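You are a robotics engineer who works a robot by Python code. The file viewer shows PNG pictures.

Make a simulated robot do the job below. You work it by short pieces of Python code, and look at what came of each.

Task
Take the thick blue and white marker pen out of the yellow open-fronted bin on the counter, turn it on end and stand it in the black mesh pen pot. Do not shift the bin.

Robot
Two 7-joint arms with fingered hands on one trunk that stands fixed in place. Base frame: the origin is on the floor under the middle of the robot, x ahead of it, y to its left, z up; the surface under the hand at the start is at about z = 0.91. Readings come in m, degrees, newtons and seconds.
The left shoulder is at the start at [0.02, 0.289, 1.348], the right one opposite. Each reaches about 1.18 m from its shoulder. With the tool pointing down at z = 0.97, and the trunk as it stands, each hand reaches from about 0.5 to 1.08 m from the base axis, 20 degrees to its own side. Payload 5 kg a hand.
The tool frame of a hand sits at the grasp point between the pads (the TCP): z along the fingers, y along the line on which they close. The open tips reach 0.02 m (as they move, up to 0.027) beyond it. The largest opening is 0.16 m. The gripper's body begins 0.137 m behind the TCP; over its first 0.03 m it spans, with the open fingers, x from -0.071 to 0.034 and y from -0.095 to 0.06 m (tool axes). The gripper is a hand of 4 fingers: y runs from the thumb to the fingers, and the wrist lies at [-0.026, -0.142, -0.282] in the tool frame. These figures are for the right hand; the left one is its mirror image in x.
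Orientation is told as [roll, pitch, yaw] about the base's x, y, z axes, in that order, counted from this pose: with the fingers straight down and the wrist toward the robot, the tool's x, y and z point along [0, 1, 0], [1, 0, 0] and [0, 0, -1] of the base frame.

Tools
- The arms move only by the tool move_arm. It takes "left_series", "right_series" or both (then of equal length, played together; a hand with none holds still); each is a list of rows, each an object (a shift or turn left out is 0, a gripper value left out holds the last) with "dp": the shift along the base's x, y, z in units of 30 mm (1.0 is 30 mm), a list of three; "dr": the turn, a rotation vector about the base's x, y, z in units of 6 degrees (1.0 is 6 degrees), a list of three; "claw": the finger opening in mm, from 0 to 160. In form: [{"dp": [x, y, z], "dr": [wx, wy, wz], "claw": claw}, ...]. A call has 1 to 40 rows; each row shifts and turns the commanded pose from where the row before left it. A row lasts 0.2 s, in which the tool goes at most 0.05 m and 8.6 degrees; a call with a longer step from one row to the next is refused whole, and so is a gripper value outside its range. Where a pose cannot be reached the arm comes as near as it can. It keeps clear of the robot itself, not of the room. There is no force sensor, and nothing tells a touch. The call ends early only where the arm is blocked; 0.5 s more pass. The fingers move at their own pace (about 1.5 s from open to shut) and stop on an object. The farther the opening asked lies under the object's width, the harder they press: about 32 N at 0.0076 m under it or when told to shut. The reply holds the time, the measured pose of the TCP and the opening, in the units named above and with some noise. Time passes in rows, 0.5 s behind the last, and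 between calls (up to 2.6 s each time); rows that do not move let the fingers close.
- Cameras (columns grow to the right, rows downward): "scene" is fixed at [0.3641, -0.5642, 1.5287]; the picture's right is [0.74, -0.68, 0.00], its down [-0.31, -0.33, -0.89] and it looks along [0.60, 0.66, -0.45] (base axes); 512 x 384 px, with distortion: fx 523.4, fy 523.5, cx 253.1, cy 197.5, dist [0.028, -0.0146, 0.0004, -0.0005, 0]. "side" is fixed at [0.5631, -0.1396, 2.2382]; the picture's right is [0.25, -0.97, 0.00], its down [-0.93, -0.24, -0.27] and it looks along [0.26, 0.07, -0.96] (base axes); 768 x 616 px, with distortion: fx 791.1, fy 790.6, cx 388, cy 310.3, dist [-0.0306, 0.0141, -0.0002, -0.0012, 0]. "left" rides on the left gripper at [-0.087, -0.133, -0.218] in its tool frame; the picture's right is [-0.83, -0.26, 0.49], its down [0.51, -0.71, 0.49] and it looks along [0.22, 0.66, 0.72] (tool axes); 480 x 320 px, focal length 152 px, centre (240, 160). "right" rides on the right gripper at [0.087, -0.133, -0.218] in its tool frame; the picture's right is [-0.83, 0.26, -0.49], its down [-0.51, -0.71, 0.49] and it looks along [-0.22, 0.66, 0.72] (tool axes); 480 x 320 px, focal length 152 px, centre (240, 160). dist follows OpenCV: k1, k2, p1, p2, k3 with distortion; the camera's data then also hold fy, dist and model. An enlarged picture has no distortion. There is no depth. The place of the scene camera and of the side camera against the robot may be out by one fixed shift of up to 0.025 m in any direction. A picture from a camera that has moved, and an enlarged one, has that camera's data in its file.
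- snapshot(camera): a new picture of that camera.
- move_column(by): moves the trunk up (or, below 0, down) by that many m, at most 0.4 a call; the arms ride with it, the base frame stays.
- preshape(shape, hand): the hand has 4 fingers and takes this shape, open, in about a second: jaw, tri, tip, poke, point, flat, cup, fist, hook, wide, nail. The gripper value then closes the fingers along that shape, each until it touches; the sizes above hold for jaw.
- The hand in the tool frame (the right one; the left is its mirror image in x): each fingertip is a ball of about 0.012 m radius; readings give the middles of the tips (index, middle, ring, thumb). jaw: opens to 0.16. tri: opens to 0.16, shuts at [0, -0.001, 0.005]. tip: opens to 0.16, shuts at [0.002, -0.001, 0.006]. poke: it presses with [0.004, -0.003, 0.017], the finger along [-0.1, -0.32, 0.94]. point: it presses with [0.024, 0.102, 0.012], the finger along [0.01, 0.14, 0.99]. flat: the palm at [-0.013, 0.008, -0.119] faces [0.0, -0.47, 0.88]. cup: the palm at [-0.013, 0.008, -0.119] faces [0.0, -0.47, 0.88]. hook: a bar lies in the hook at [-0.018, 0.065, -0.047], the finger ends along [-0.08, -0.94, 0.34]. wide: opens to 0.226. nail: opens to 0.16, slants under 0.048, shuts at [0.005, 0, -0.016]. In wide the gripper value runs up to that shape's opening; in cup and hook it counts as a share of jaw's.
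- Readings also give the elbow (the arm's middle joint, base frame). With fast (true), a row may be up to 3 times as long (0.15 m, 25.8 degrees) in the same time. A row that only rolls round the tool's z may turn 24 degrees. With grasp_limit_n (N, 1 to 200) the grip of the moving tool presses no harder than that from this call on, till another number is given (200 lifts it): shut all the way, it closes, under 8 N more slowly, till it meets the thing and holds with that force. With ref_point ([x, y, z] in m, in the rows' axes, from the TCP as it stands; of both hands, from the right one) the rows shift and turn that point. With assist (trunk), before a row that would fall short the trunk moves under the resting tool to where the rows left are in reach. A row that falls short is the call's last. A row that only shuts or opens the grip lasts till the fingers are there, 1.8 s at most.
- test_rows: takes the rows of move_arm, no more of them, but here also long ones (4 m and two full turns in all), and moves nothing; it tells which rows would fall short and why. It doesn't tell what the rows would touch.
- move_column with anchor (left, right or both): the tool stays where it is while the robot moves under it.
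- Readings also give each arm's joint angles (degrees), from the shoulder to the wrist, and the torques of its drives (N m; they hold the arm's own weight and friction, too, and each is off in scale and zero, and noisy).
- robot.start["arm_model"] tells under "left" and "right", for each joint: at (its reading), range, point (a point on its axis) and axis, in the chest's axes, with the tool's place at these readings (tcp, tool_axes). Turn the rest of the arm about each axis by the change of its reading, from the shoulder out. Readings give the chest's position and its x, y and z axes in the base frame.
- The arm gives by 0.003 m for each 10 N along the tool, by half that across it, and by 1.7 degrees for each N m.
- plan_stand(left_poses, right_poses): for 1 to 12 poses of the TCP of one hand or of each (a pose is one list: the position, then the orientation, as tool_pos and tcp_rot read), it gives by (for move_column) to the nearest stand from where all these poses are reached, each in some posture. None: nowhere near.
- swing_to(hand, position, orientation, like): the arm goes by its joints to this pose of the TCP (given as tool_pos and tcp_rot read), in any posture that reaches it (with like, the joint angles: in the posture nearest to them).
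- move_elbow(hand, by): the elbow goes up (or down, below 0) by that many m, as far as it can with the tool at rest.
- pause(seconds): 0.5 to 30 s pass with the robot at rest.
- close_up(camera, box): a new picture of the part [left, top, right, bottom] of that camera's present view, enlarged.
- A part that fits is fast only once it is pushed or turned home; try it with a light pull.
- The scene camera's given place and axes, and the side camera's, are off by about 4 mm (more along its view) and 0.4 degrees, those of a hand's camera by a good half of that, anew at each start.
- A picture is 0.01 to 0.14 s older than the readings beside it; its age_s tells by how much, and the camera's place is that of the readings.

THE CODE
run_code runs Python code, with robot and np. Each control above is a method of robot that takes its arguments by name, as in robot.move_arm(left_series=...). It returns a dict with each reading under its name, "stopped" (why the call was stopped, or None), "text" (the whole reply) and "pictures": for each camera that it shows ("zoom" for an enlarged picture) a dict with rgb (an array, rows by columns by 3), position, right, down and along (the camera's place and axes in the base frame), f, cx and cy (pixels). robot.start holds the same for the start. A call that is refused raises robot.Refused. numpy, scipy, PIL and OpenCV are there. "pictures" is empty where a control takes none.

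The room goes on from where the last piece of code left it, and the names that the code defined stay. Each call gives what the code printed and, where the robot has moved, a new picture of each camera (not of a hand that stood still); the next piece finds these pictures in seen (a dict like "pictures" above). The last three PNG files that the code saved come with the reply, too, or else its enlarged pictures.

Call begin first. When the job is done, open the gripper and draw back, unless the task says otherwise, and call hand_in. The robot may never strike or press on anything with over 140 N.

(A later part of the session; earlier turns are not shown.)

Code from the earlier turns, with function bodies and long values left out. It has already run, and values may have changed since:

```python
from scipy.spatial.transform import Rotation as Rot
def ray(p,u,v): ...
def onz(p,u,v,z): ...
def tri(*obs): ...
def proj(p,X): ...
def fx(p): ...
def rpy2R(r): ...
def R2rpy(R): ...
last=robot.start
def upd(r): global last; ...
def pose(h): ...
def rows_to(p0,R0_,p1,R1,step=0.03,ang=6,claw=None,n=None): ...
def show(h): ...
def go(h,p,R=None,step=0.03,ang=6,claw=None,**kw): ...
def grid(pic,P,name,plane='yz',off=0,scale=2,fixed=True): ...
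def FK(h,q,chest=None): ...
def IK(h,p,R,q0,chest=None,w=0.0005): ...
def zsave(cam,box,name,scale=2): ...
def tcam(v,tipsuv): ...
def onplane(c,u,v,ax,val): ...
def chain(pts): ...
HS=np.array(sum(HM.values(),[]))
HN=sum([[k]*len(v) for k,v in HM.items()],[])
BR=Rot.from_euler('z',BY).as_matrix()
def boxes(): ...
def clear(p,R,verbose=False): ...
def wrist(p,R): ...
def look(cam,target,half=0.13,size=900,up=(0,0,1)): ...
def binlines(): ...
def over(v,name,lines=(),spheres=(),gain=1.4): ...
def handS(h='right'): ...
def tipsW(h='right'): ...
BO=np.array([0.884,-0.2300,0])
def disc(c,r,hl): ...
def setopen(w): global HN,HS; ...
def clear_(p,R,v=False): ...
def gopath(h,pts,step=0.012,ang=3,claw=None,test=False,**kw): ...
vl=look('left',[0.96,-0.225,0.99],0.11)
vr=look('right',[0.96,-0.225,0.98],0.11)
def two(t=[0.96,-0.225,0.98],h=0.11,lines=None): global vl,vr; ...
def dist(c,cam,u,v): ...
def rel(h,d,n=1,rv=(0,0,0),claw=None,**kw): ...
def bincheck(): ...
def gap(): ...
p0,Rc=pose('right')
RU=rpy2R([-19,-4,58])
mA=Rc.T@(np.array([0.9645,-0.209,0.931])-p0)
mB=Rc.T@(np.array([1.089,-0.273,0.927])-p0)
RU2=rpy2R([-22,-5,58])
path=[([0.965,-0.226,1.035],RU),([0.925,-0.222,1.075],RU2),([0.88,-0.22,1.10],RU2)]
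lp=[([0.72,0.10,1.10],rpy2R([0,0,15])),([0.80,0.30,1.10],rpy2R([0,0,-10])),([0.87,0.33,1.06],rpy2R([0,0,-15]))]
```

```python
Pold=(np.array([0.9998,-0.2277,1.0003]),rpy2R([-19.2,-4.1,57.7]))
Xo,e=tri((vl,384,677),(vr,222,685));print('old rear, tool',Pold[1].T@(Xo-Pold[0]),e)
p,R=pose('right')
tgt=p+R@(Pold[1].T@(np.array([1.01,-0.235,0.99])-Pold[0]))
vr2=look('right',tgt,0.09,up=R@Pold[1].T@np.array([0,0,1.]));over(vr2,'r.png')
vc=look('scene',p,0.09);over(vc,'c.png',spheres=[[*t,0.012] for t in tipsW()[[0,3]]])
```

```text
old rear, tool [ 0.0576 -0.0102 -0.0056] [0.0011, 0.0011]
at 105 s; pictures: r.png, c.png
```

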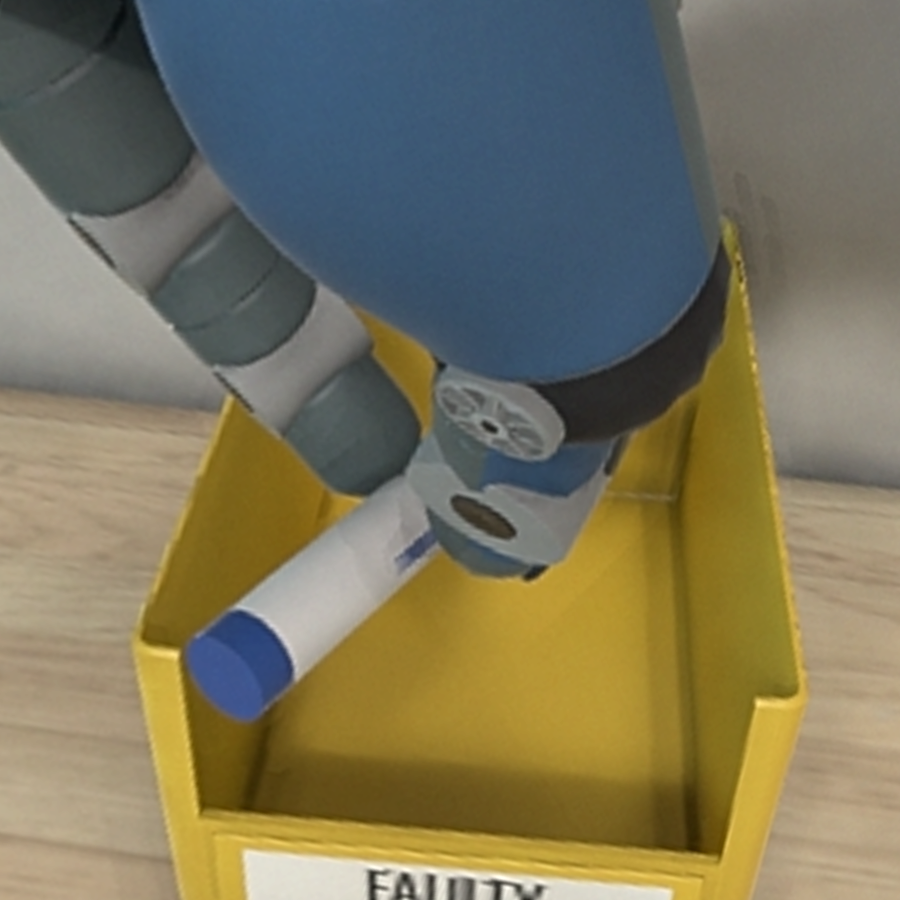

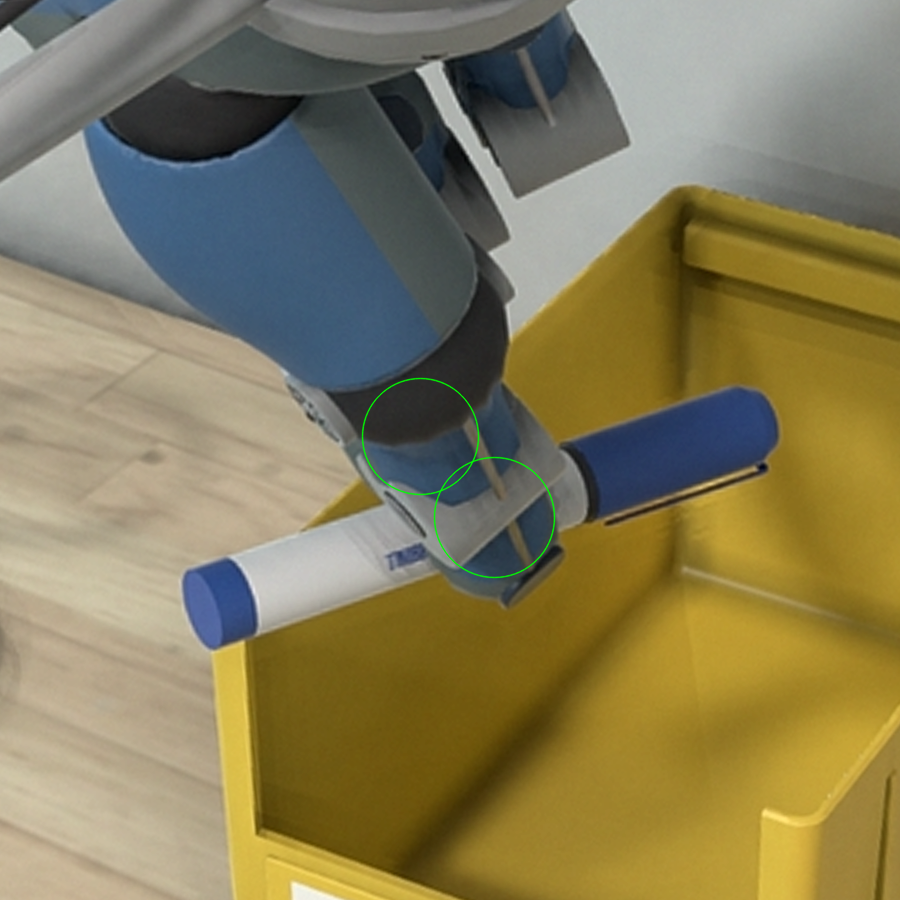

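```python
from scipy.interpolate import CubicSpline
from scipy.spatial.transform import Slerp
def smooth_rows(h,pts,R1,n):
    p0,Rc=pose(h);P=np.array([p0]+[np.array(x) for x in pts]);s=np.r_[0,np.cumsum(np.linalg.norm(np.diff(P,axis=0),axis=1))];s/=s[-1]
    cs=CubicSpline(s,P,bc_type='natural');t=np.linspace(0,1,n+1);u=0.5-0.5*np.cos(np.pi*t)
    X=cs(u);Rs=Slerp([0,1],Rot.from_matrix([Rc,R1]))(u)
    rows=[{'dp':list(map(float,(X[i+1]-X[i])/0.03)),'dr':list(map(float,(Rs[i+1]*Rs[i].inv()).as_rotvec(degrees=True)/6))} for i in range(n)]
    return rows,X,Rs.as_matrix()
RC=rpy2R([-21,-3,58])
rows,X,Rs=smooth_rows('right',[[0.80,-0.165,1.085],[0.735,-0.10,1.02],[0.72,-0.09,0.957]],RC,16)
for p,R in list(zip(X,Rs))[::2]: print(p,clear(p,R),(p+R@mB-BO)@BR)
print(robot.test_rows(right_series=rows)['text'])
upd(robot.move_arm(right_series=rows));show('right');print(gap())
p,R=pose('right')
def handview():
    p,R=pose('right');tgt=p+R@(Pold[1].T@(np.array([1.01,-0.235,0.99])-Pold[0]))
    return look('right',tgt,0.09,up=R@Pold[1].T@np.array([0,0,1.]))
vr2=handview();over(vr2,'r.png');bincheck()
```

```text
[ 0.8781 -0.2186  1.0999] 0.0298 [ 0.0688 -0.0329  1.0873]
[ 0.8693 -0.2132  1.0991] 0.0345 [ 0.0604 -0.0268  1.0864]
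[ 0.8444 -0.1974  1.0962] 0.0501 [ 0.0366 -0.0094  1.0833]
[ 0.8086 -0.172   1.0882] 0.0643 [0.0027 0.0185 1.075 ]
[ 0.7712 -0.1379  1.0684] 0.0943 [-0.0323  0.0552  1.0548]
[ 0.7425 -0.1075  1.0353] 0.1274 [-0.0588  0.0875  1.0214]
[ 0.7278 -0.094   0.9969] 0.129 [-0.0726  0.102   0.9827]
[ 0.7218 -0.0907  0.9676] 0.1303 [-0.0783  0.1057  0.9531]
[ 0.72  -0.09   0.957] 0.1317 [-0.0801  0.1065  0.9424]
every row is in reach
right fingertips at the last pose, as now bent (base frame): [[0.728, -0.079, 0.951], [0.7, -0.09, 1.045], [0.718, -0.107, 1.066], [0.713, -0.108, 0.952]]
right t 109.0 pos [0.7204, -0.0925, 0.9591] rot [-21.0, -3.2, 58.2] w 0.0044 
 q [138.3, 6.2, 18.7, 109.9, -21.9, 10.4, -37.8] elbow [0.3405, -0.3267, 1.5507] 
 tips [[0.0042, 0.0135, 0.0073], [-0.0158, -0.0039, -0.0885], [-0.0453, -0.0079, -0.1003], [0.0003, -0.0171, 0.0059]] 
 tq [43.06, 5.29, 11.35, -14.33, 0.56, 4.26, 0.21] chest [0.0098, 0.0019, 1.239]
0.0309
bin shift mm (right,toward robot) [(0.0, 0.0, 0.91), (0.0, 0.0, 0.96)]
at 109 s; pictures: scene, right, side, r.png
```

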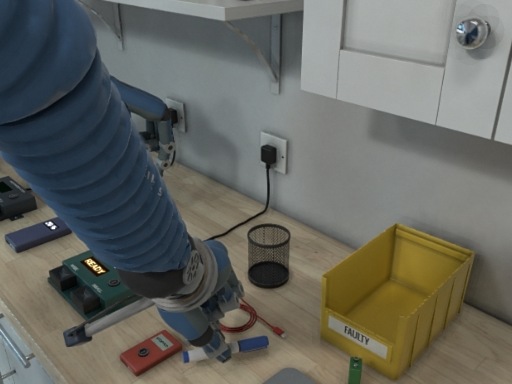

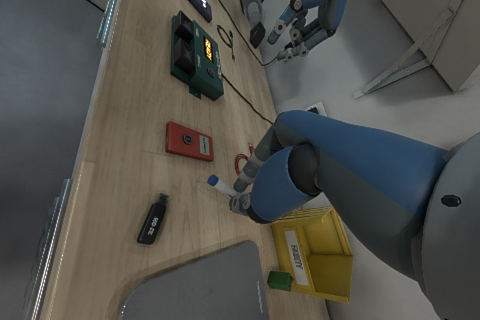

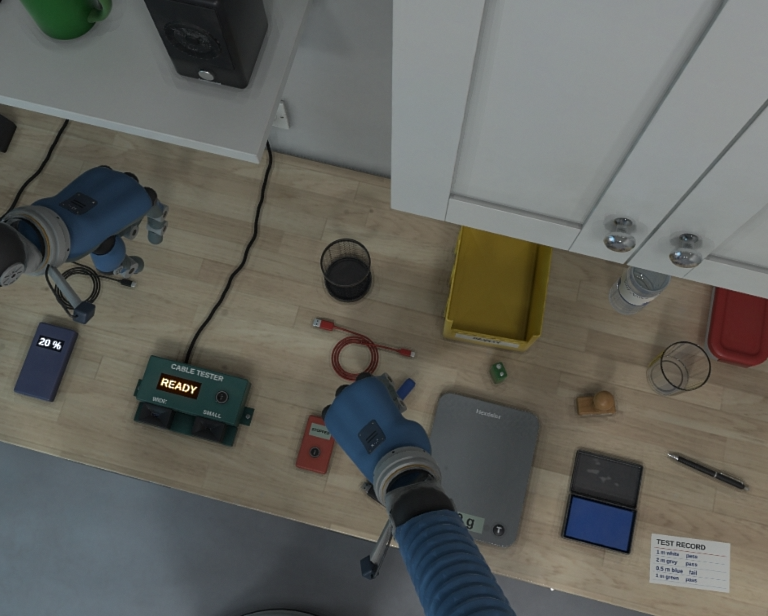

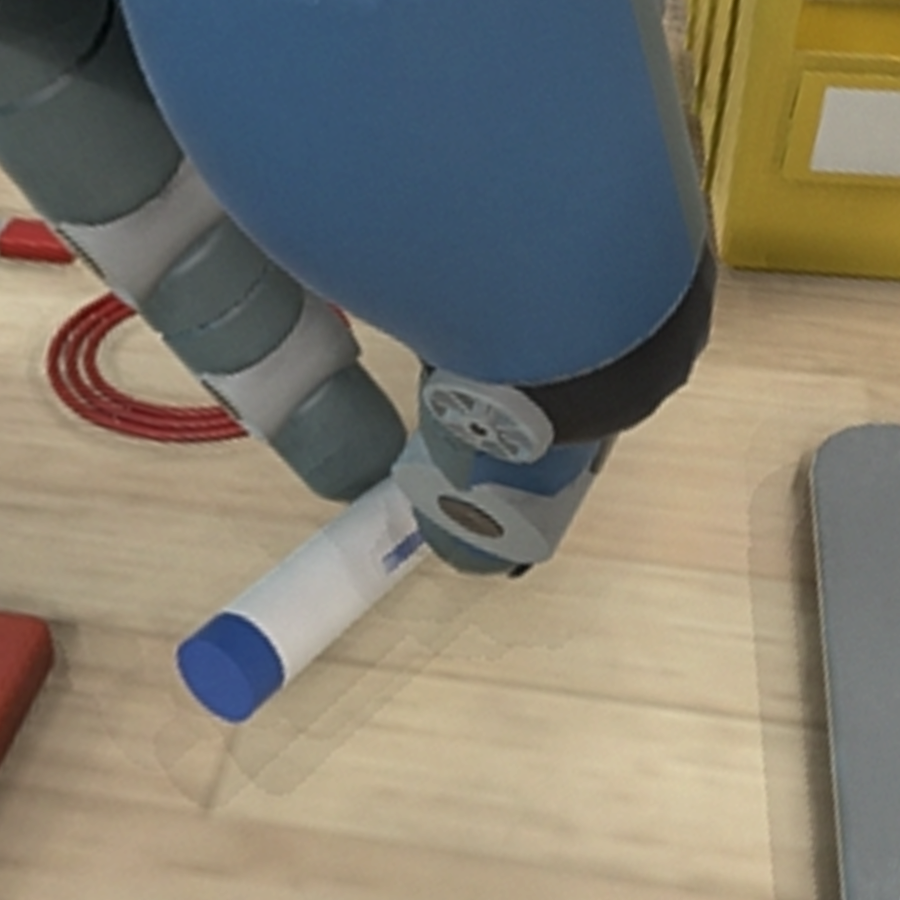

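```python
rel('right',[0,0,-0.019],6);print(gap(),tipsW()[[0,3]].ravel())
t0=np.array(last['right_joint torques'])
for i in range(8):
    rel('right',[0,0,-0.0015]);print(gap(),tipsW()[[0,3]].ravel())
    t=np.array(last['right_joint torques'])
    if t[5]<t0[5]-0.35 or t[0]<t0[0]-2.5: print('touch');break
vr2=handview();over(vr2,'r.png')
vc=look('scene',pose('right')[0],0.09);over(vc,'c.png')
```

```text
[0.7214, -0.0923, 0.9381] [-21.0, -3.1, 58.2] 0.006 [42.2, 6.11, 11.25, -13.67, 0.49, 4.13, 0.32]
0.031 [ 0.7276 -0.0798  0.9305  0.7139 -0.1074  0.9333]
[0.7206, -0.0927, 0.9378] [-21.0, -3.1, 58.2] 0.006 [42.38, 5.74, 10.62, -14.76, 0.55, 4.3, 0.21]
0.031 [ 0.7268 -0.0802  0.9302  0.7131 -0.1078  0.933 ]
[0.7212, -0.0916, 0.9366] [-21.1, -3.1, 58.3] 0.0063 [41.78, 5.05, 10.38, -14.67, 0.44, 4.12, 0.25]
0.031 [ 0.7274 -0.0791  0.929   0.7138 -0.1067  0.9318]
[0.7208, -0.0924, 0.9345] [-21.2, -3.1, 58.3] 0.0063 [40.94, 5.07, 11.12, -12.97, 0.68, 3.83, 0.31]
0.031 [ 0.727  -0.0799  0.9269  0.7134 -0.1075  0.9297]
[0.7212, -0.0922, 0.9341] [-21.2, -3.1, 58.3] 0.0064 [39.62, 3.69, 10.25, -13.17, 0.54, 3.48, 0.45]
0.031 [ 0.7274 -0.0797  0.9265  0.7138 -0.1073  0.9293]
touch
at 113 s; pictures: scene, right, side, r.png, c.png
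```

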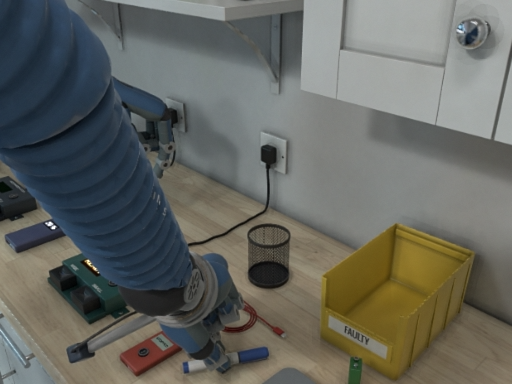

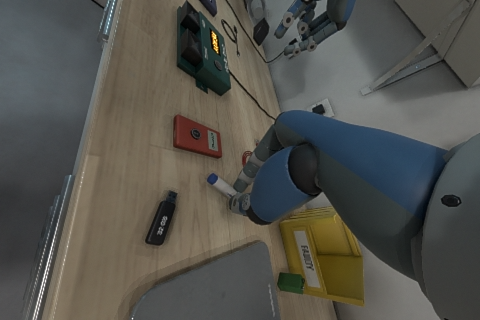

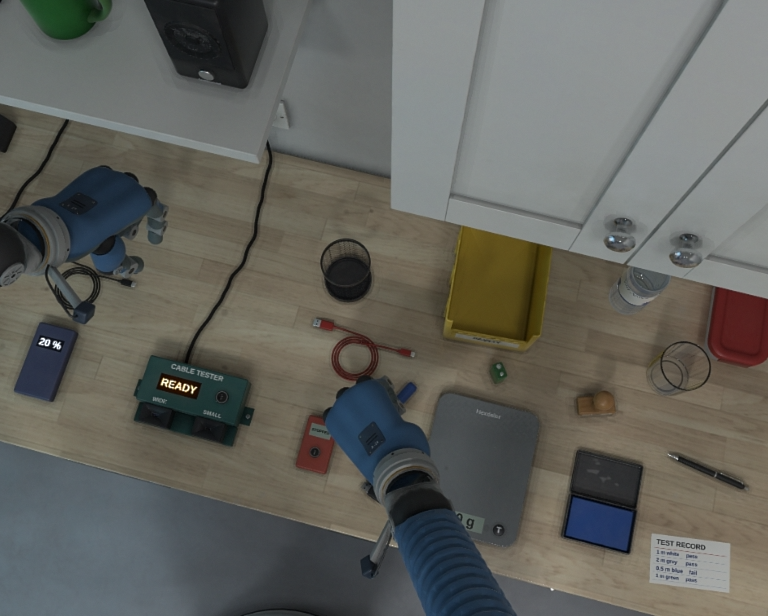

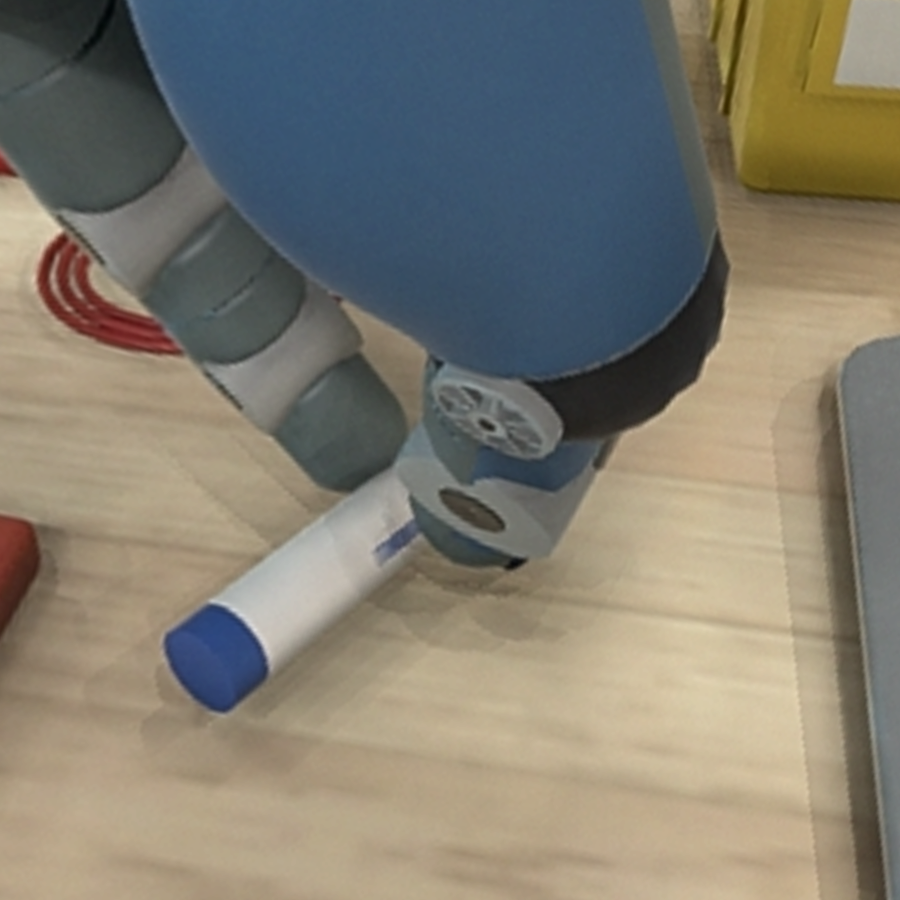

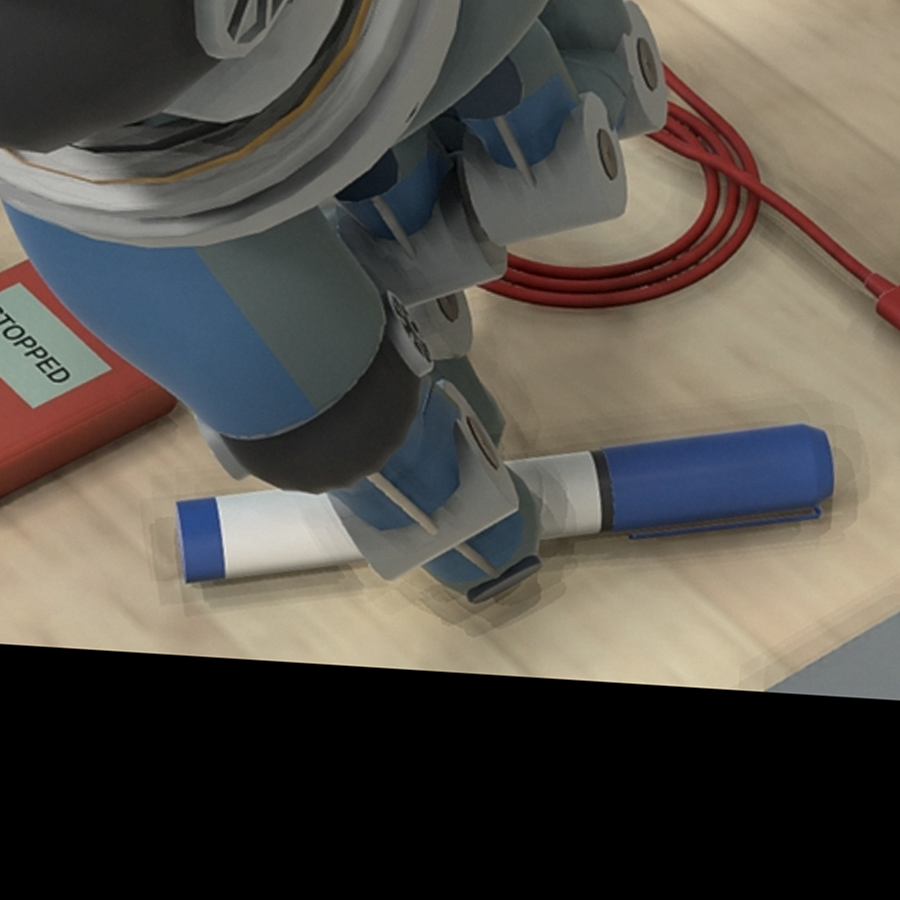

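```python
rel('right',[0,0,0.002])
rel('right',[0,0,0],claw=20)
upd(robot.pause(seconds=1.5))
rel('right',[0,0,0],claw=32)
upd(robot.pause(seconds=1))
c1=look('scene',[0.73,-0.1,0.92],0.1);over(c1,'c1.png')
rel('right',[0,0,0.06],6)
c2=look('scene',[0.73,-0.1,0.92],0.1);over(c2,'c2.png')
r2=look('right',[0.73,-0.1,0.92],0.1);over(r2,'r2.png')
```

```text
[0.7212, -0.092, 0.9342] [-21.0, -3.1, 58.1] 0.0064 [41.37, 4.63, 10.62, -13.98, 0.61, 3.81, 0.28]
[0.72, -0.0907, 0.9329] [-21.1, -3.1, 58.3] 0.0181 [42.64, 5.05, 11.35, -13.96, 0.5, 4.07, 0.28]
[0.72, -0.0907, 0.9329] [-21.1, -3.1, 58.1] 0.0277 [43.0, 4.66, 10.76, -13.51, 0.54, 4.16, 0.36]
[0.7206, -0.0922, 0.9942] [-21.1, -3.1, 58.1] 0.0277 [39.89, 4.04, 11.22, -15.39, 0.66, 4.17, 0.29]
at 124 s; pictures: scene, right, side, c1.png, c2.png, r2.png
```

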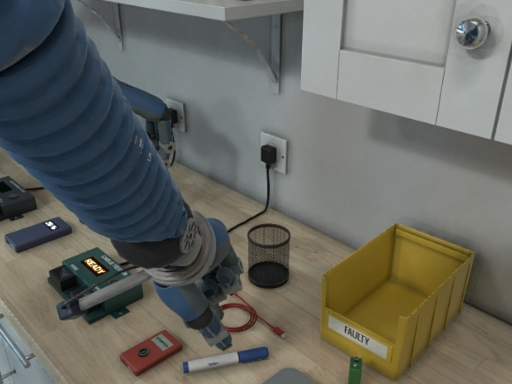

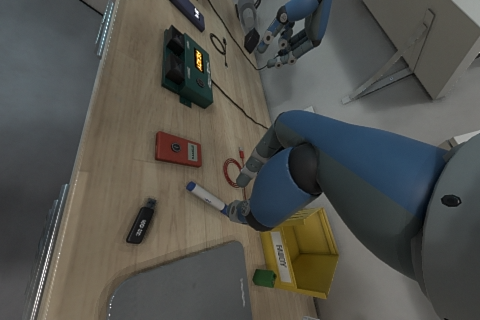

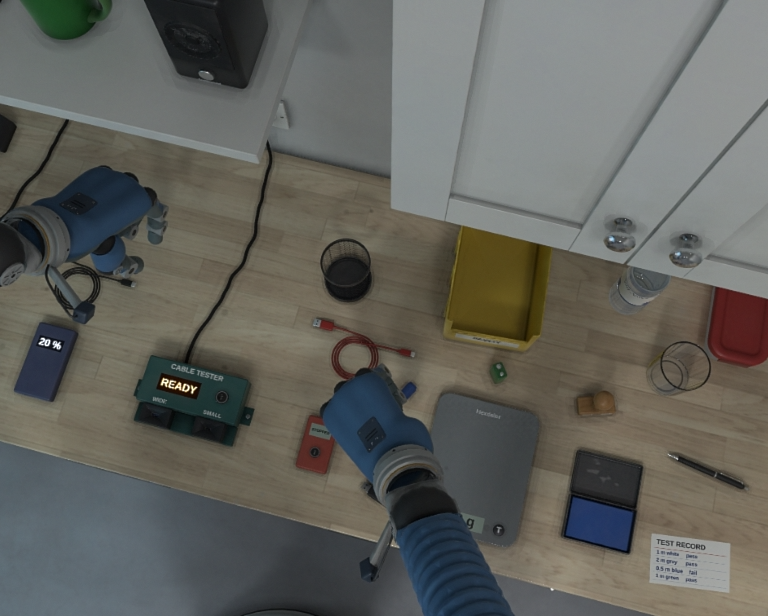

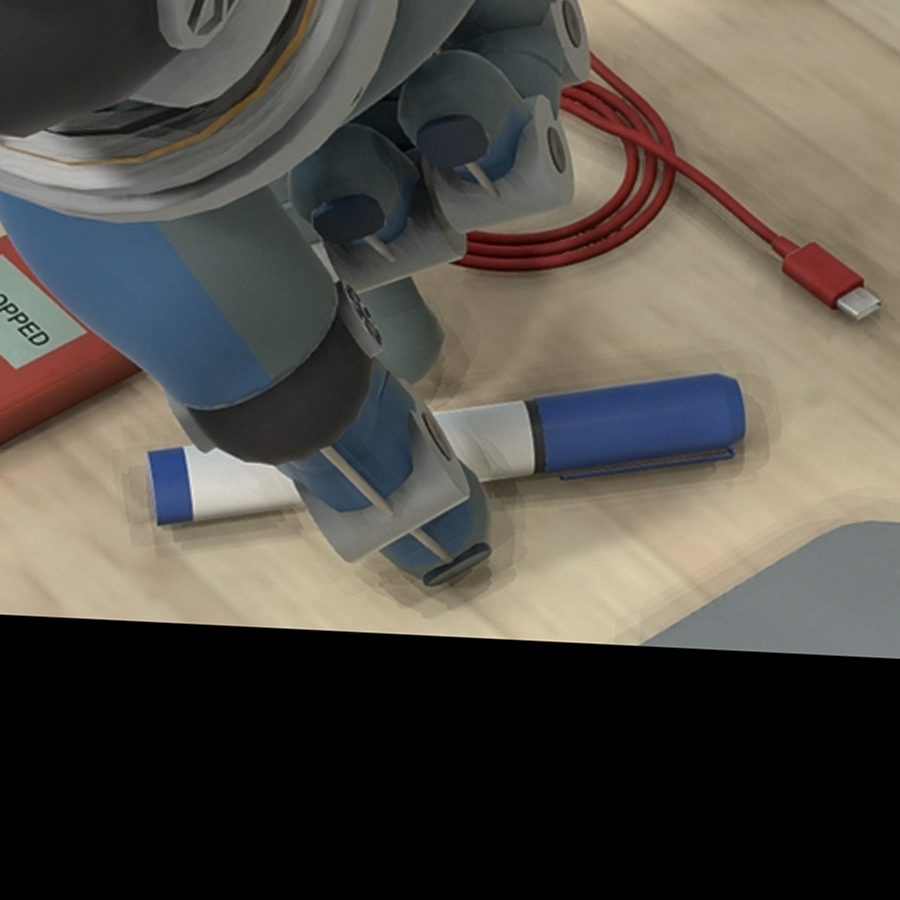

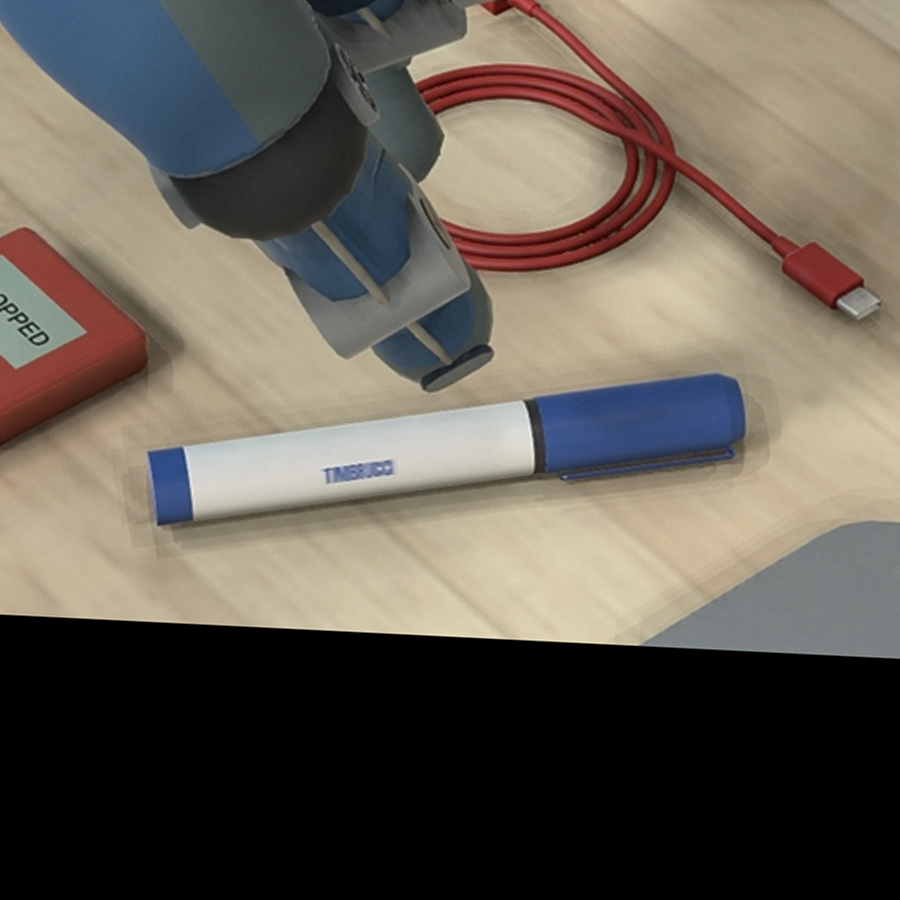

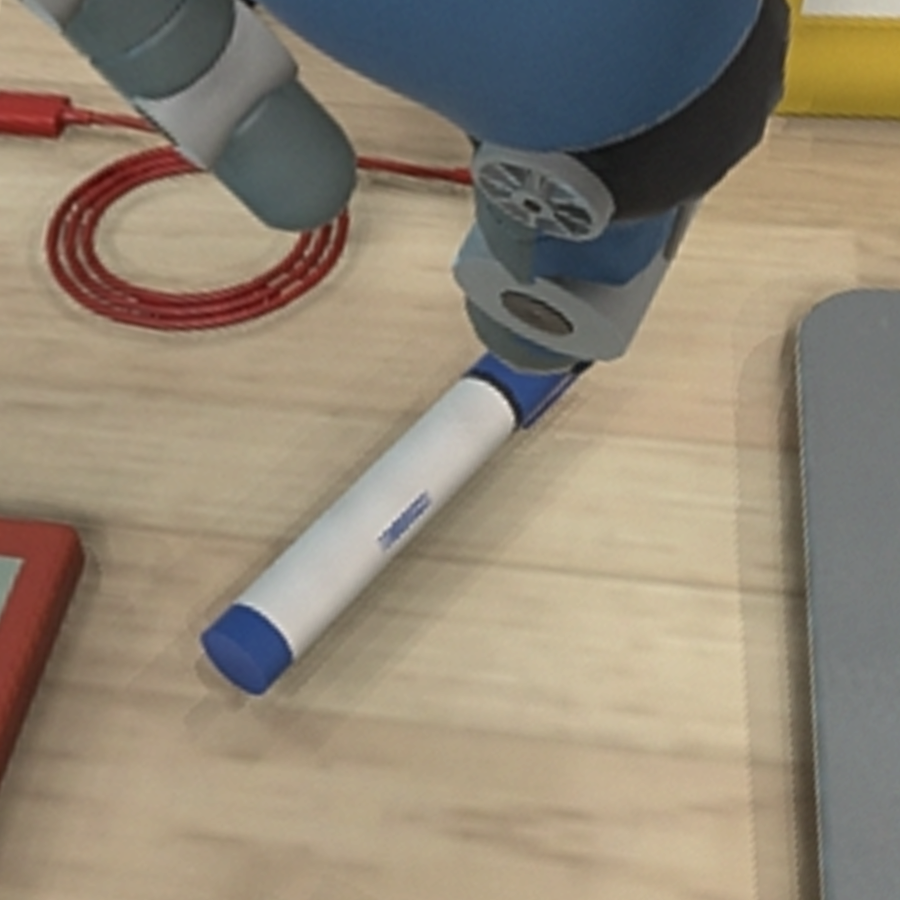

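```python
go('right',[0.74,-0.20,1.10],rpy2R([-15,-3,40]),step=0.025,ang=4)
vt=look('side',[0.70,-0.09,0.915],0.17,up=(1,0,0));over(vt,'t.png')
vr3=look('right',[0.70,-0.07,0.915],0.12);over(vr3,'r.png')
```

```text
right t 126.0 pos [0.7392, -0.199, 1.1009] rot [-14.8, -3.2, 40.1] w 0.0277 
 q [152.3, 12.2, 13.5, 105.9, -15.6, -8.2, -29.7] elbow [0.2544, -0.3761, 1.6106] 
 tips [[0.0018, 0.0278, 0.007], [-0.0164, -0.0059, -0.0746], [-0.0449, -0.0107, -0.087], [0.0, -0.0301, 0.0049]] 
 tq [40.08, -0.04, 10.59, -18.82, 0.84, 4.18, 0.31] chest [0.0101, 0.0008, 1.2355]
at 126 s; pictures: scene, right, side, t.png, r.png
```

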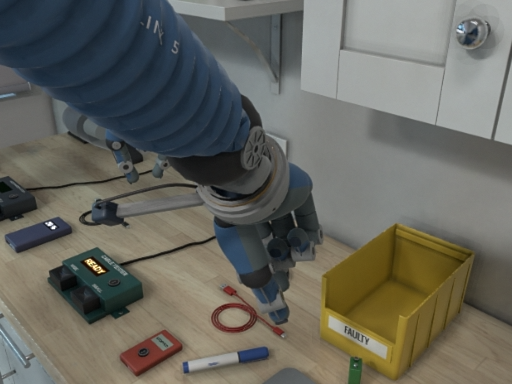

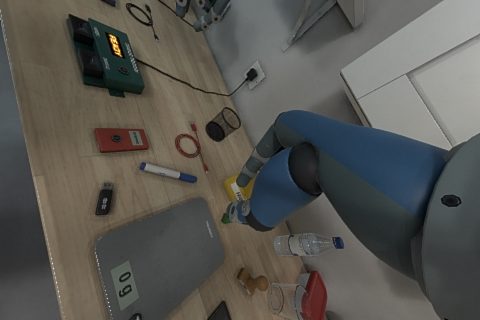

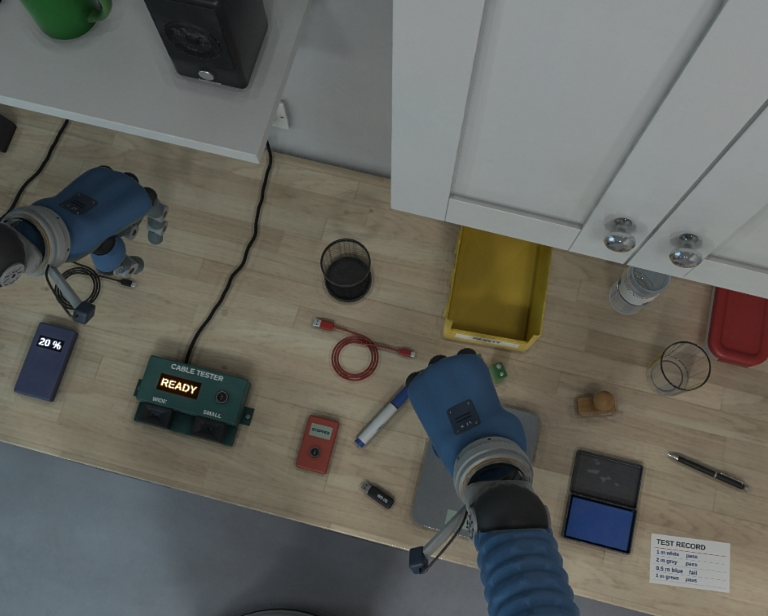

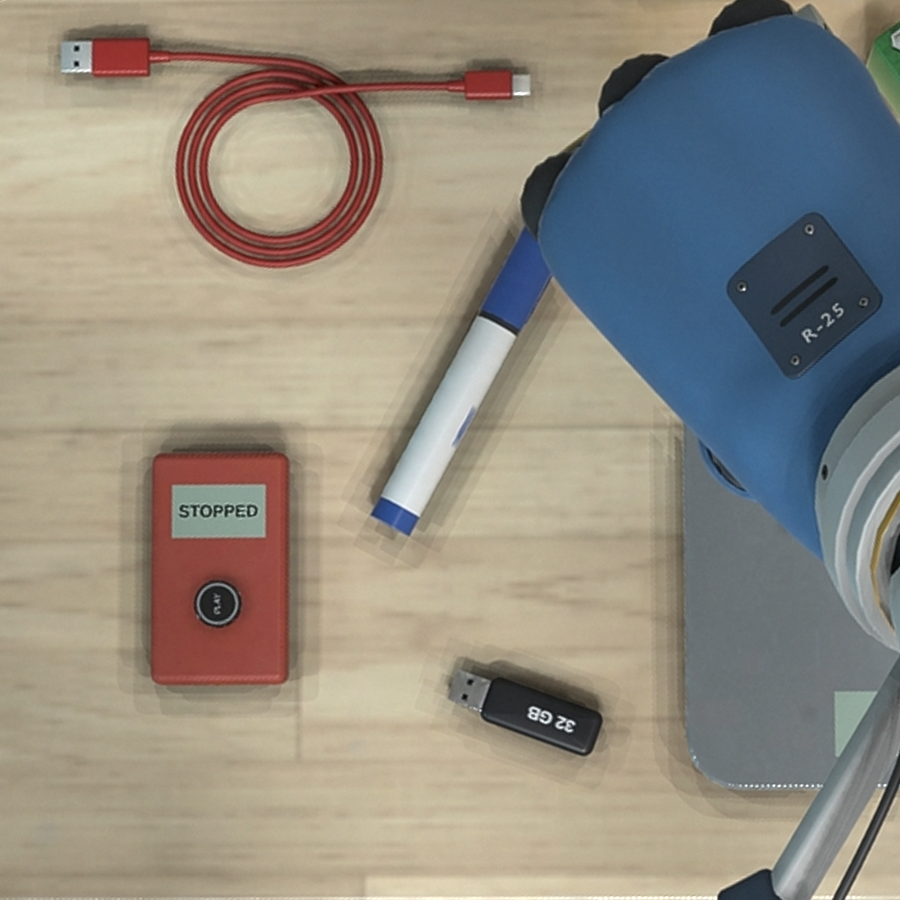

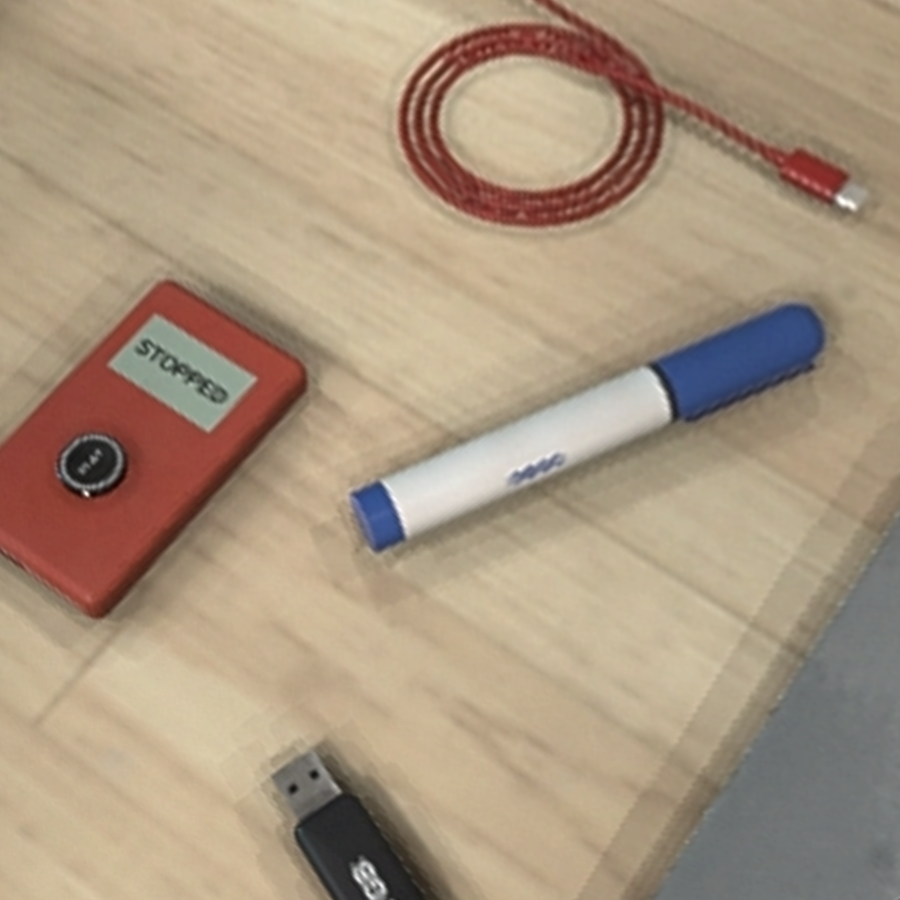

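```python
print('rear',tri((vt,390,525),(vr3,362,522),(r2,232,662)),tri((vr3,362,522),(r2,232,662)))
print('band',tri((vt,499,325),(vr3,664,391),(c2,538,436)),'tip',tri((vr3,818,331),(c2,742,407)))
print('player corners',tri((vt,287,455),(vr3,303,367)),tri((vt,287,683),(vr3,98,605)),tri((vt,153,455),(vr3,165,281)),'button',tri((vt,217,603),(vr3,91,461)))
print('usb',tri((vt,468,690),(vr3,302,784)),onz(vt,600,735,0.917),'scale',onz(vt,685,440,0.93),onz(vt,690,760,0.93))
A=tri((vt,390,525),(vr3,362,522),(r2,232,662))[0];Bm=onz(vt,499,325,0.918);A[2]=0.918
d=(Bm-A)/np.linalg.norm(Bm-A);psi=90+np.degrees(np.arctan2(d[1],d[0]));print(A,d,psi)
OB={'player':([0.610,-0.031,0.9],[0.70,0.024,0.928]),'button':([0.632,-0.012,0.9],[0.652,0.008,0.932]),'usb':([0.583,-0.15,0.9],[0.622,-0.088,0.919]),'scale':([0.57,-0.34,0.9],[0.79,-0.177,0.932]),'counter':([0.52,-1,0.8],[1.2,1,0.909])}
def clear2(p,R,OB=OB,skip=()):
    X=HS[:,:3]@R.T+p;out={}
    for k,(lo,hi) in OB.items():
        dd=np.linalg.norm(np.maximum(0,np.maximum(np.array(lo)-X,X-np.array(hi))),axis=1)-HS[:,3]
        if k=='counter': dd[np.linalg.norm(HS[:,:3],axis=1)<0.047]=1
        out[k]=(round(float(dd.min()),4),HN[dd.argmin()])
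    return out
setopen(0.028)
for s in [0.025,0.035]:
  for al in [40,50,55,60,65]:
    R=rpy2R([-al,0,psi]);p=A+d*s;p[2]=0.924;p=p-R@np.array([0.001,0,0.0055])
    print(s,al,p,clear2(p,R))
```

```text
rear (array([ 0.6699, -0.0655,  0.9175]), [0.0025, 0.0016, 0.0011]) (array([ 0.6672, -0.0657,  0.9211]), [0.0002, 0.0002])
band (array([ 0.7471, -0.1084,  0.9197]), [0.0004, 0.0012, 0.0011]) tip (array([ 0.7869, -0.1322,  0.922 ]), [0.0012, 0.0012])
player corners (array([ 0.6957, -0.0274,  0.9234]), [0.0024, 0.0024]) (array([ 0.6106, -0.0293,  0.9267]), [0.0011, 0.0011]) (array([0.6965, 0.0232, 0.9202]), [0.002, 0.002]) button (array([ 0.6396, -0.0027,  0.929 ]), [0.002, 0.002])
usb (array([ 0.6075, -0.0956,  0.9155]), [0.0022, 0.0022]) [ 0.5925 -0.1461  0.917 ] scale [ 0.7015 -0.1783  0.93  ] [ 0.5828 -0.1792  0.93  ]
[ 0.6699 -0.0655  0.918 ] [ 0.8731 -0.4875  0.    ] 60.82487714330538
0.025 40 [ 0.6893 -0.0764  0.9289] {'player': (-0.0007, 'index'), 'button': (0.0268, 'iPIP'), 'usb': (0.0245, 'tIP'), 'scale': (0.0567, 'tIP'), 'counter': (0.0197, 'tIP')}
0.025 50 [ 0.6886 -0.076   0.9283] {'player': (-0.0035, 'index'), 'button': (0.0173, 'iPIP'), 'usb': (0.0194, 'tIP'), 'scale': (0.0583, 'tIP'), 'counter': (0.0157, 'tIP')}
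0.025 55 [ 0.6883 -0.0758  0.928 ] {'player': (-0.005, 'index'), 'button': (0.0124, 'iPIP'), 'usb': (0.0164, 'thumb'), 'scale': (0.059, 'tIP'), 'counter': (0.0137, 'tIP')}
0.025 60 [ 0.688  -0.0756  0.9276] {'player': (-0.0064, 'index'), 'button': (0.0074, 'iPIP'), 'usb': (0.0127, 'thumb'), 'scale': (0.0597, 'tIP'), 'counter': (0.0117, 'tIP')}
0.025 65 [ 0.6877 -0.0755  0.9272] {'player': (-0.0076, 'index'), 'button': (0.0023, 'iPIP'), 'usb': (0.0091, 'thumb'), 'scale': (0.0602, 'thumb'), 'counter': (0.0096, 'tIP')}
0.035 40 [ 0.698  -0.0813  0.9289] {'player': (0.0041, 'index'), 'button': (0.0342, 'iPIP'), 'usb': (0.031, 'tIP'), 'scale': (0.052, 'tIP'), 'counter': (0.0197, 'tIP')}
0.035 50 [ 0.6973 -0.0809  0.9283] {'player': (0.0005, 'index'), 'button': (0.0238, 'iPIP'), 'usb': (0.025, 'thumb'), 'scale': (0.0536, 'tIP'), 'counter': (0.0157, 'tIP')}
0.035 55 [ 0.697  -0.0807  0.928 ] {'player': (-0.0017, 'index'), 'button': (0.0179, 'index'), 'usb': (0.0205, 'thumb'), 'scale': (0.0543, 'tIP'), 'counter': (0.0137, 'tIP')}
0.035 60 [ 0.6967 -0.0805  0.9276] {'player': (-0.0041, 'index'), 'button': (0.0115, 'index'), 'usb': (0.0158, 'thumb'), 'scale': (0.055, 'tIP'), 'counter': (0.0117, 'tIP')}
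0.035 65 [ 0.6964 -0.0804  0.9272] {'player': (-0.0065, 'index'), 'button': (0.0051, 'index'), 'usb': (0.011, 'thumb'), 'scale': (0.0554, 'thumb'), 'counter': (0.0096, 'tIP')}
at 126 s; pictures: none, as the robot has not moved
```

```python
OB['plug']=([0.832,-0.122,0.9],[0.846,-0.09,0.916])
for A2,ang in [((0.682,-0.108),-8),((0.68,-0.11),-12),((0.685,-0.115),-15),((0.68,-0.105),-5)]:
  d2=np.array([np.cos(np.radians(ang)),np.sin(np.radians(ang)),0])
  for al in [55,60,65]:
    R=rpy2R([-al,0,90+ang]);p=np.array([*A2,0.924])+d2*0.024;p=p-R@np.array([0.001,0,0.0055])
    print(A2,ang,al,(np.array([*A2,0])+0.139*d2)[:2],clear2(p,R))
q0=np.array(last['right_joint angles'])
for p,r in [([0.70,-0.112,0.927],[-60,0,82]),([0.74,-0.11,1.06],[0,0,50]),([0.80,-0.05,1.15],[30,0,0]),([0.94,0.024,1.15],[30,0,-20]),([0.94,0.024,1.03],[30,0,-20]),([0.94,0.024,1.03],[30,0,-45])]:
    q0,e=IK('right',np.array(p),rpy2R(r),q0);pts=FK('right',q0)[2];print(p,r,q0.round(0),round(e,3),'elbow',pts[3],'wrist',pts[5],clear(np.array(p),rpy2R(r),True)['cab'])
```

```text
(0.682, -0.108) -8 55 [ 0.8196 -0.1273] {'player': (0.0162, 'iPIP'), 'button': (0.0311, 'iPIP'), 'usb': (0.0282, 'thumb'), 'scale': (0.0131, 'thumb'), 'counter': (0.0137, 'tIP'), 'plug': (0.1111, 'index')}
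(0.682, -0.108) -8 60 [ 0.8196 -0.1273] {'player': (0.0132, 'iPIP'), 'button': (0.0294, 'iPIP'), 'usb': (0.0222, 'thumb'), 'scale': (0.0117, 'thumb'), 'counter': (0.0117, 'tIP'), 'plug': (0.111, 'index')}
(0.682, -0.108) -8 65 [ 0.8196 -0.1273] {'player': (0.0103, 'iPIP'), 'button': (0.0285, 'iPIP'), 'usb': (0.0162, 'thumb'), 'scale': (0.0098, 'thumb'), 'counter': (0.0096, 'tIP'), 'plug': (0.1109, 'index')}
(0.68, -0.11) -12 55 [ 0.816  -0.1389] {'player': (0.0167, 'iPIP'), 'button': (0.0321, 'iPIP'), 'usb': (0.0262, 'thumb'), 'scale': (0.0118, 'thumb'), 'counter': (0.0137, 'tIP'), 'plug': (0.1115, 'index')}
(0.68, -0.11) -12 60 [ 0.816  -0.1389] {'player': (0.0135, 'iPIP'), 'button': (0.0302, 'iPIP'), 'usb': (0.0204, 'thumb'), 'scale': (0.0112, 'thumb'), 'counter': (0.0117, 'tIP'), 'plug': (0.1114, 'index')}
(0.68, -0.11) -12 65 [ 0.816  -0.1389] {'player': (0.0106, 'iPIP'), 'button': (0.0291, 'iPIP'), 'usb': (0.0144, 'thumb'), 'scale': (0.0102, 'thumb'), 'counter': (0.0096, 'tIP'), 'plug': (0.1113, 'index')}
(0.685, -0.115) -15 55 [ 0.8193 -0.151 ] {'player': (0.0201, 'iPIP'), 'button': (0.0382, 'iPIP'), 'usb': (0.0275, 'thumb'), 'scale': (0.0077, 'thumb'), 'counter': (0.0137, 'tIP'), 'plug': (0.1054, 'index')}
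(0.685, -0.115) -15 60 [ 0.8193 -0.151 ] {'player': (0.0167, 'iPIP'), 'button': (0.0356, 'index'), 'usb': (0.0215, 'thumb'), 'scale': (0.0072, 'thumb'), 'counter': (0.0117, 'tIP'), 'plug': (0.1054, 'index')}
(0.685, -0.115) -15 65 [ 0.8193 -0.151 ] {'player': (0.0143, 'iPIP'), 'button': (0.031, 'index'), 'usb': (0.0155, 'thumb'), 'scale': (0.0068, 'thumb'), 'counter': (0.0096, 'tIP'), 'plug': (0.1053, 'index')}
(0.68, -0.105) -5 55 [ 0.8185 -0.1171] {'player': (0.0148, 'iPIP'), 'button': (0.029, 'iPIP'), 'usb': (0.0283, 'thumb'), 'scale': (0.0149, 'thumb'), 'counter': (0.0137, 'tIP'), 'plug': (0.1145, 'index')}
(0.68, -0.105) -5 60 [ 0.8185 -0.1171] {'player': (0.0118, 'iPIP'), 'button': (0.0275, 'iPIP'), 'usb': (0.0223, 'thumb'), 'scale': (0.0132, 'thumb'), 'counter': (0.0117, 'tIP'), 'plug': (0.1144, 'index')}
(0.68, -0.105) -5 65 [ 0.8185 -0.1171] {'player': (0.0089, 'iPIP'), 'button': (0.0267, 'iPIP'), 'usb': (0.0163, 'thumb'), 'scale': (0.0105, 'thumb'), 'counter': (0.0096, 'tIP'), 'plug': (0.1143, 'index')}
[0.7, -0.112, 0.927] [-60, 0, 82] [130.  -3.   8. 125. -25.  60. -72.] 0.0 elbow [ 0.3841 -0.2573  1.4981] wrist [ 0.4515 -0.2208  1.091 ] (0.3537, 'ring')
[0.74, -0.11, 1.06] [0, 0, 50] [138.  14.  23.  90.   2. -26. -49.] 0.0 elbow [ 0.3364 -0.3838  1.5403] wrist [ 0.6688 -0.2361  1.342 ] (0.1201, 'palm')
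[0.8, -0.05, 1.15] [30, 0, 0] [144.   5.  15.  90.  29. -16. -10.] 0.0 elbow [ 0.3089 -0.3177  1.5792] wrist [ 0.6576 -0.2139  1.381 ] (0.05, 'index')
[0.94, 0.024, 1.15] [30, 0, -20] [132. -21.  -5.  62.  32. -24.  26.] 0.0 elbow [ 0.3546 -0.1317  1.4933] wrist [ 0.7502 -0.0813  1.381 ] (-0.0075, 'palm')
[0.94, 0.024, 1.03] [30, 0, -20] [125. -19.  -1.  66.  32. -13.  22.] 0.0 elbow [ 0.3869 -0.1409  1.4511] wrist [ 0.7502 -0.0813  1.261 ] (0.0907, 'palm')
[0.94, 0.024, 1.03] [30, 0, -45] [126. -23.   6.  65. -44. -26. 116.] 0.0 elbow [ 0.3732 -0.1077  1.449 ] wrist [0.7234 0.0089 1.2609] (0.1063, 'palm')
at 126 s; pictures: none, as the robot has not moved
```

```python
def tcp_for(pt,R,off=(0.001,0,0.0055)): return np.array(pt)-R@np.array(off)
def feel_down(h,step=0.0012,nmax=8,j5=0.3,j0=3.0):
    t0=np.array(last[h+'_joint torques']);z0=last[h+'_tool_pos'][2]
    for i in range(nmax):
        rel(h,[0,0,-step]);print('   tips z',tipsW(h)[[0,3],2])
        t=np.array(last[h+'_joint torques'])
        if abs(t[5]-t0[5])>j5 or t[0]<t0[0]-j0: print('touch');return True
    return False
R=rpy2R([-30,-0.7,60.8]);P=A+0.066*d
pp=tcp_for([P[0],P[1],0.934],R);print(pp,clear2(pp-[0,0,0.008],R))
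gopath('right',[(pp+[0,0,0.06],R)],step=0.025,ang=4)
gopath('right',[(pp,R)],step=0.012);print(tipsW()[[0,3]])
c1=look('scene',[0.73,-0.1,0.93],0.08);over(c1,'c1.png')
r1=look('right',[0.72,-0.095,0.92],0.07);over(r1,'r1.png',[[A,A+0.139*d]],[[*t,0.012] for t in tipsW()[[0,3]]])
```

```text
[ 0.7258 -0.0969  0.9393] {'player': (0.0326, 'index'), 'button': (0.0707, 'index'), 'usb': (0.0596, 'tIP'), 'scale': (0.0369, 'tIP'), 'counter': (0.0248, 'tIP'), 'plug': (0.0821, 'index')}
right t 127.9 pos [0.7264, -0.096, 0.9976] rot [-30.3, -0.3, 60.6] w 0.0277 
 q [144.9, -2.2, 14.9, 112.5, -21.9, 13.8, -36.8] elbow [0.3009, -0.2641, 1.5858] 
 tips [[0.0018, 0.0278, 0.007], [-0.0164, -0.0059, -0.0746], [-0.0449, -0.0107, -0.087], [0.0, -0.0301, 0.0049]] 
 tq [39.07, 7.85, 6.35, -15.83, 0.82, 4.37, 0.23] chest [0.0097, 0.0032, 1.2382]
right t 129.4 pos [0.7257, -0.0973, 0.9405] rot [-29.6, -0.9, 60.6] w 0.0277 
 q [138.8, -2.7, 14.0, 112.5, -18.8, 19.6, -40.9] elbow [0.3381, -0.2605, 1.5512] 
 tips [[0.0018, 0.0278, 0.007], [-0.0164, -0.0059, -0.0746], [-0.0449, -0.0107, -0.087], [0.0, -0.0301, 0.0049]] 
 tq [42.0, 8.66, 6.44, -14.27, 0.65, 4.45, 0.29] chest [0.0099, 0.0028, 1.238]
[[ 0.741  -0.0739  0.934 ]
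 [ 0.7131 -0.1247  0.9358]]
at 129 s; pictures: scene, right, side, c1.png, r1.png
```

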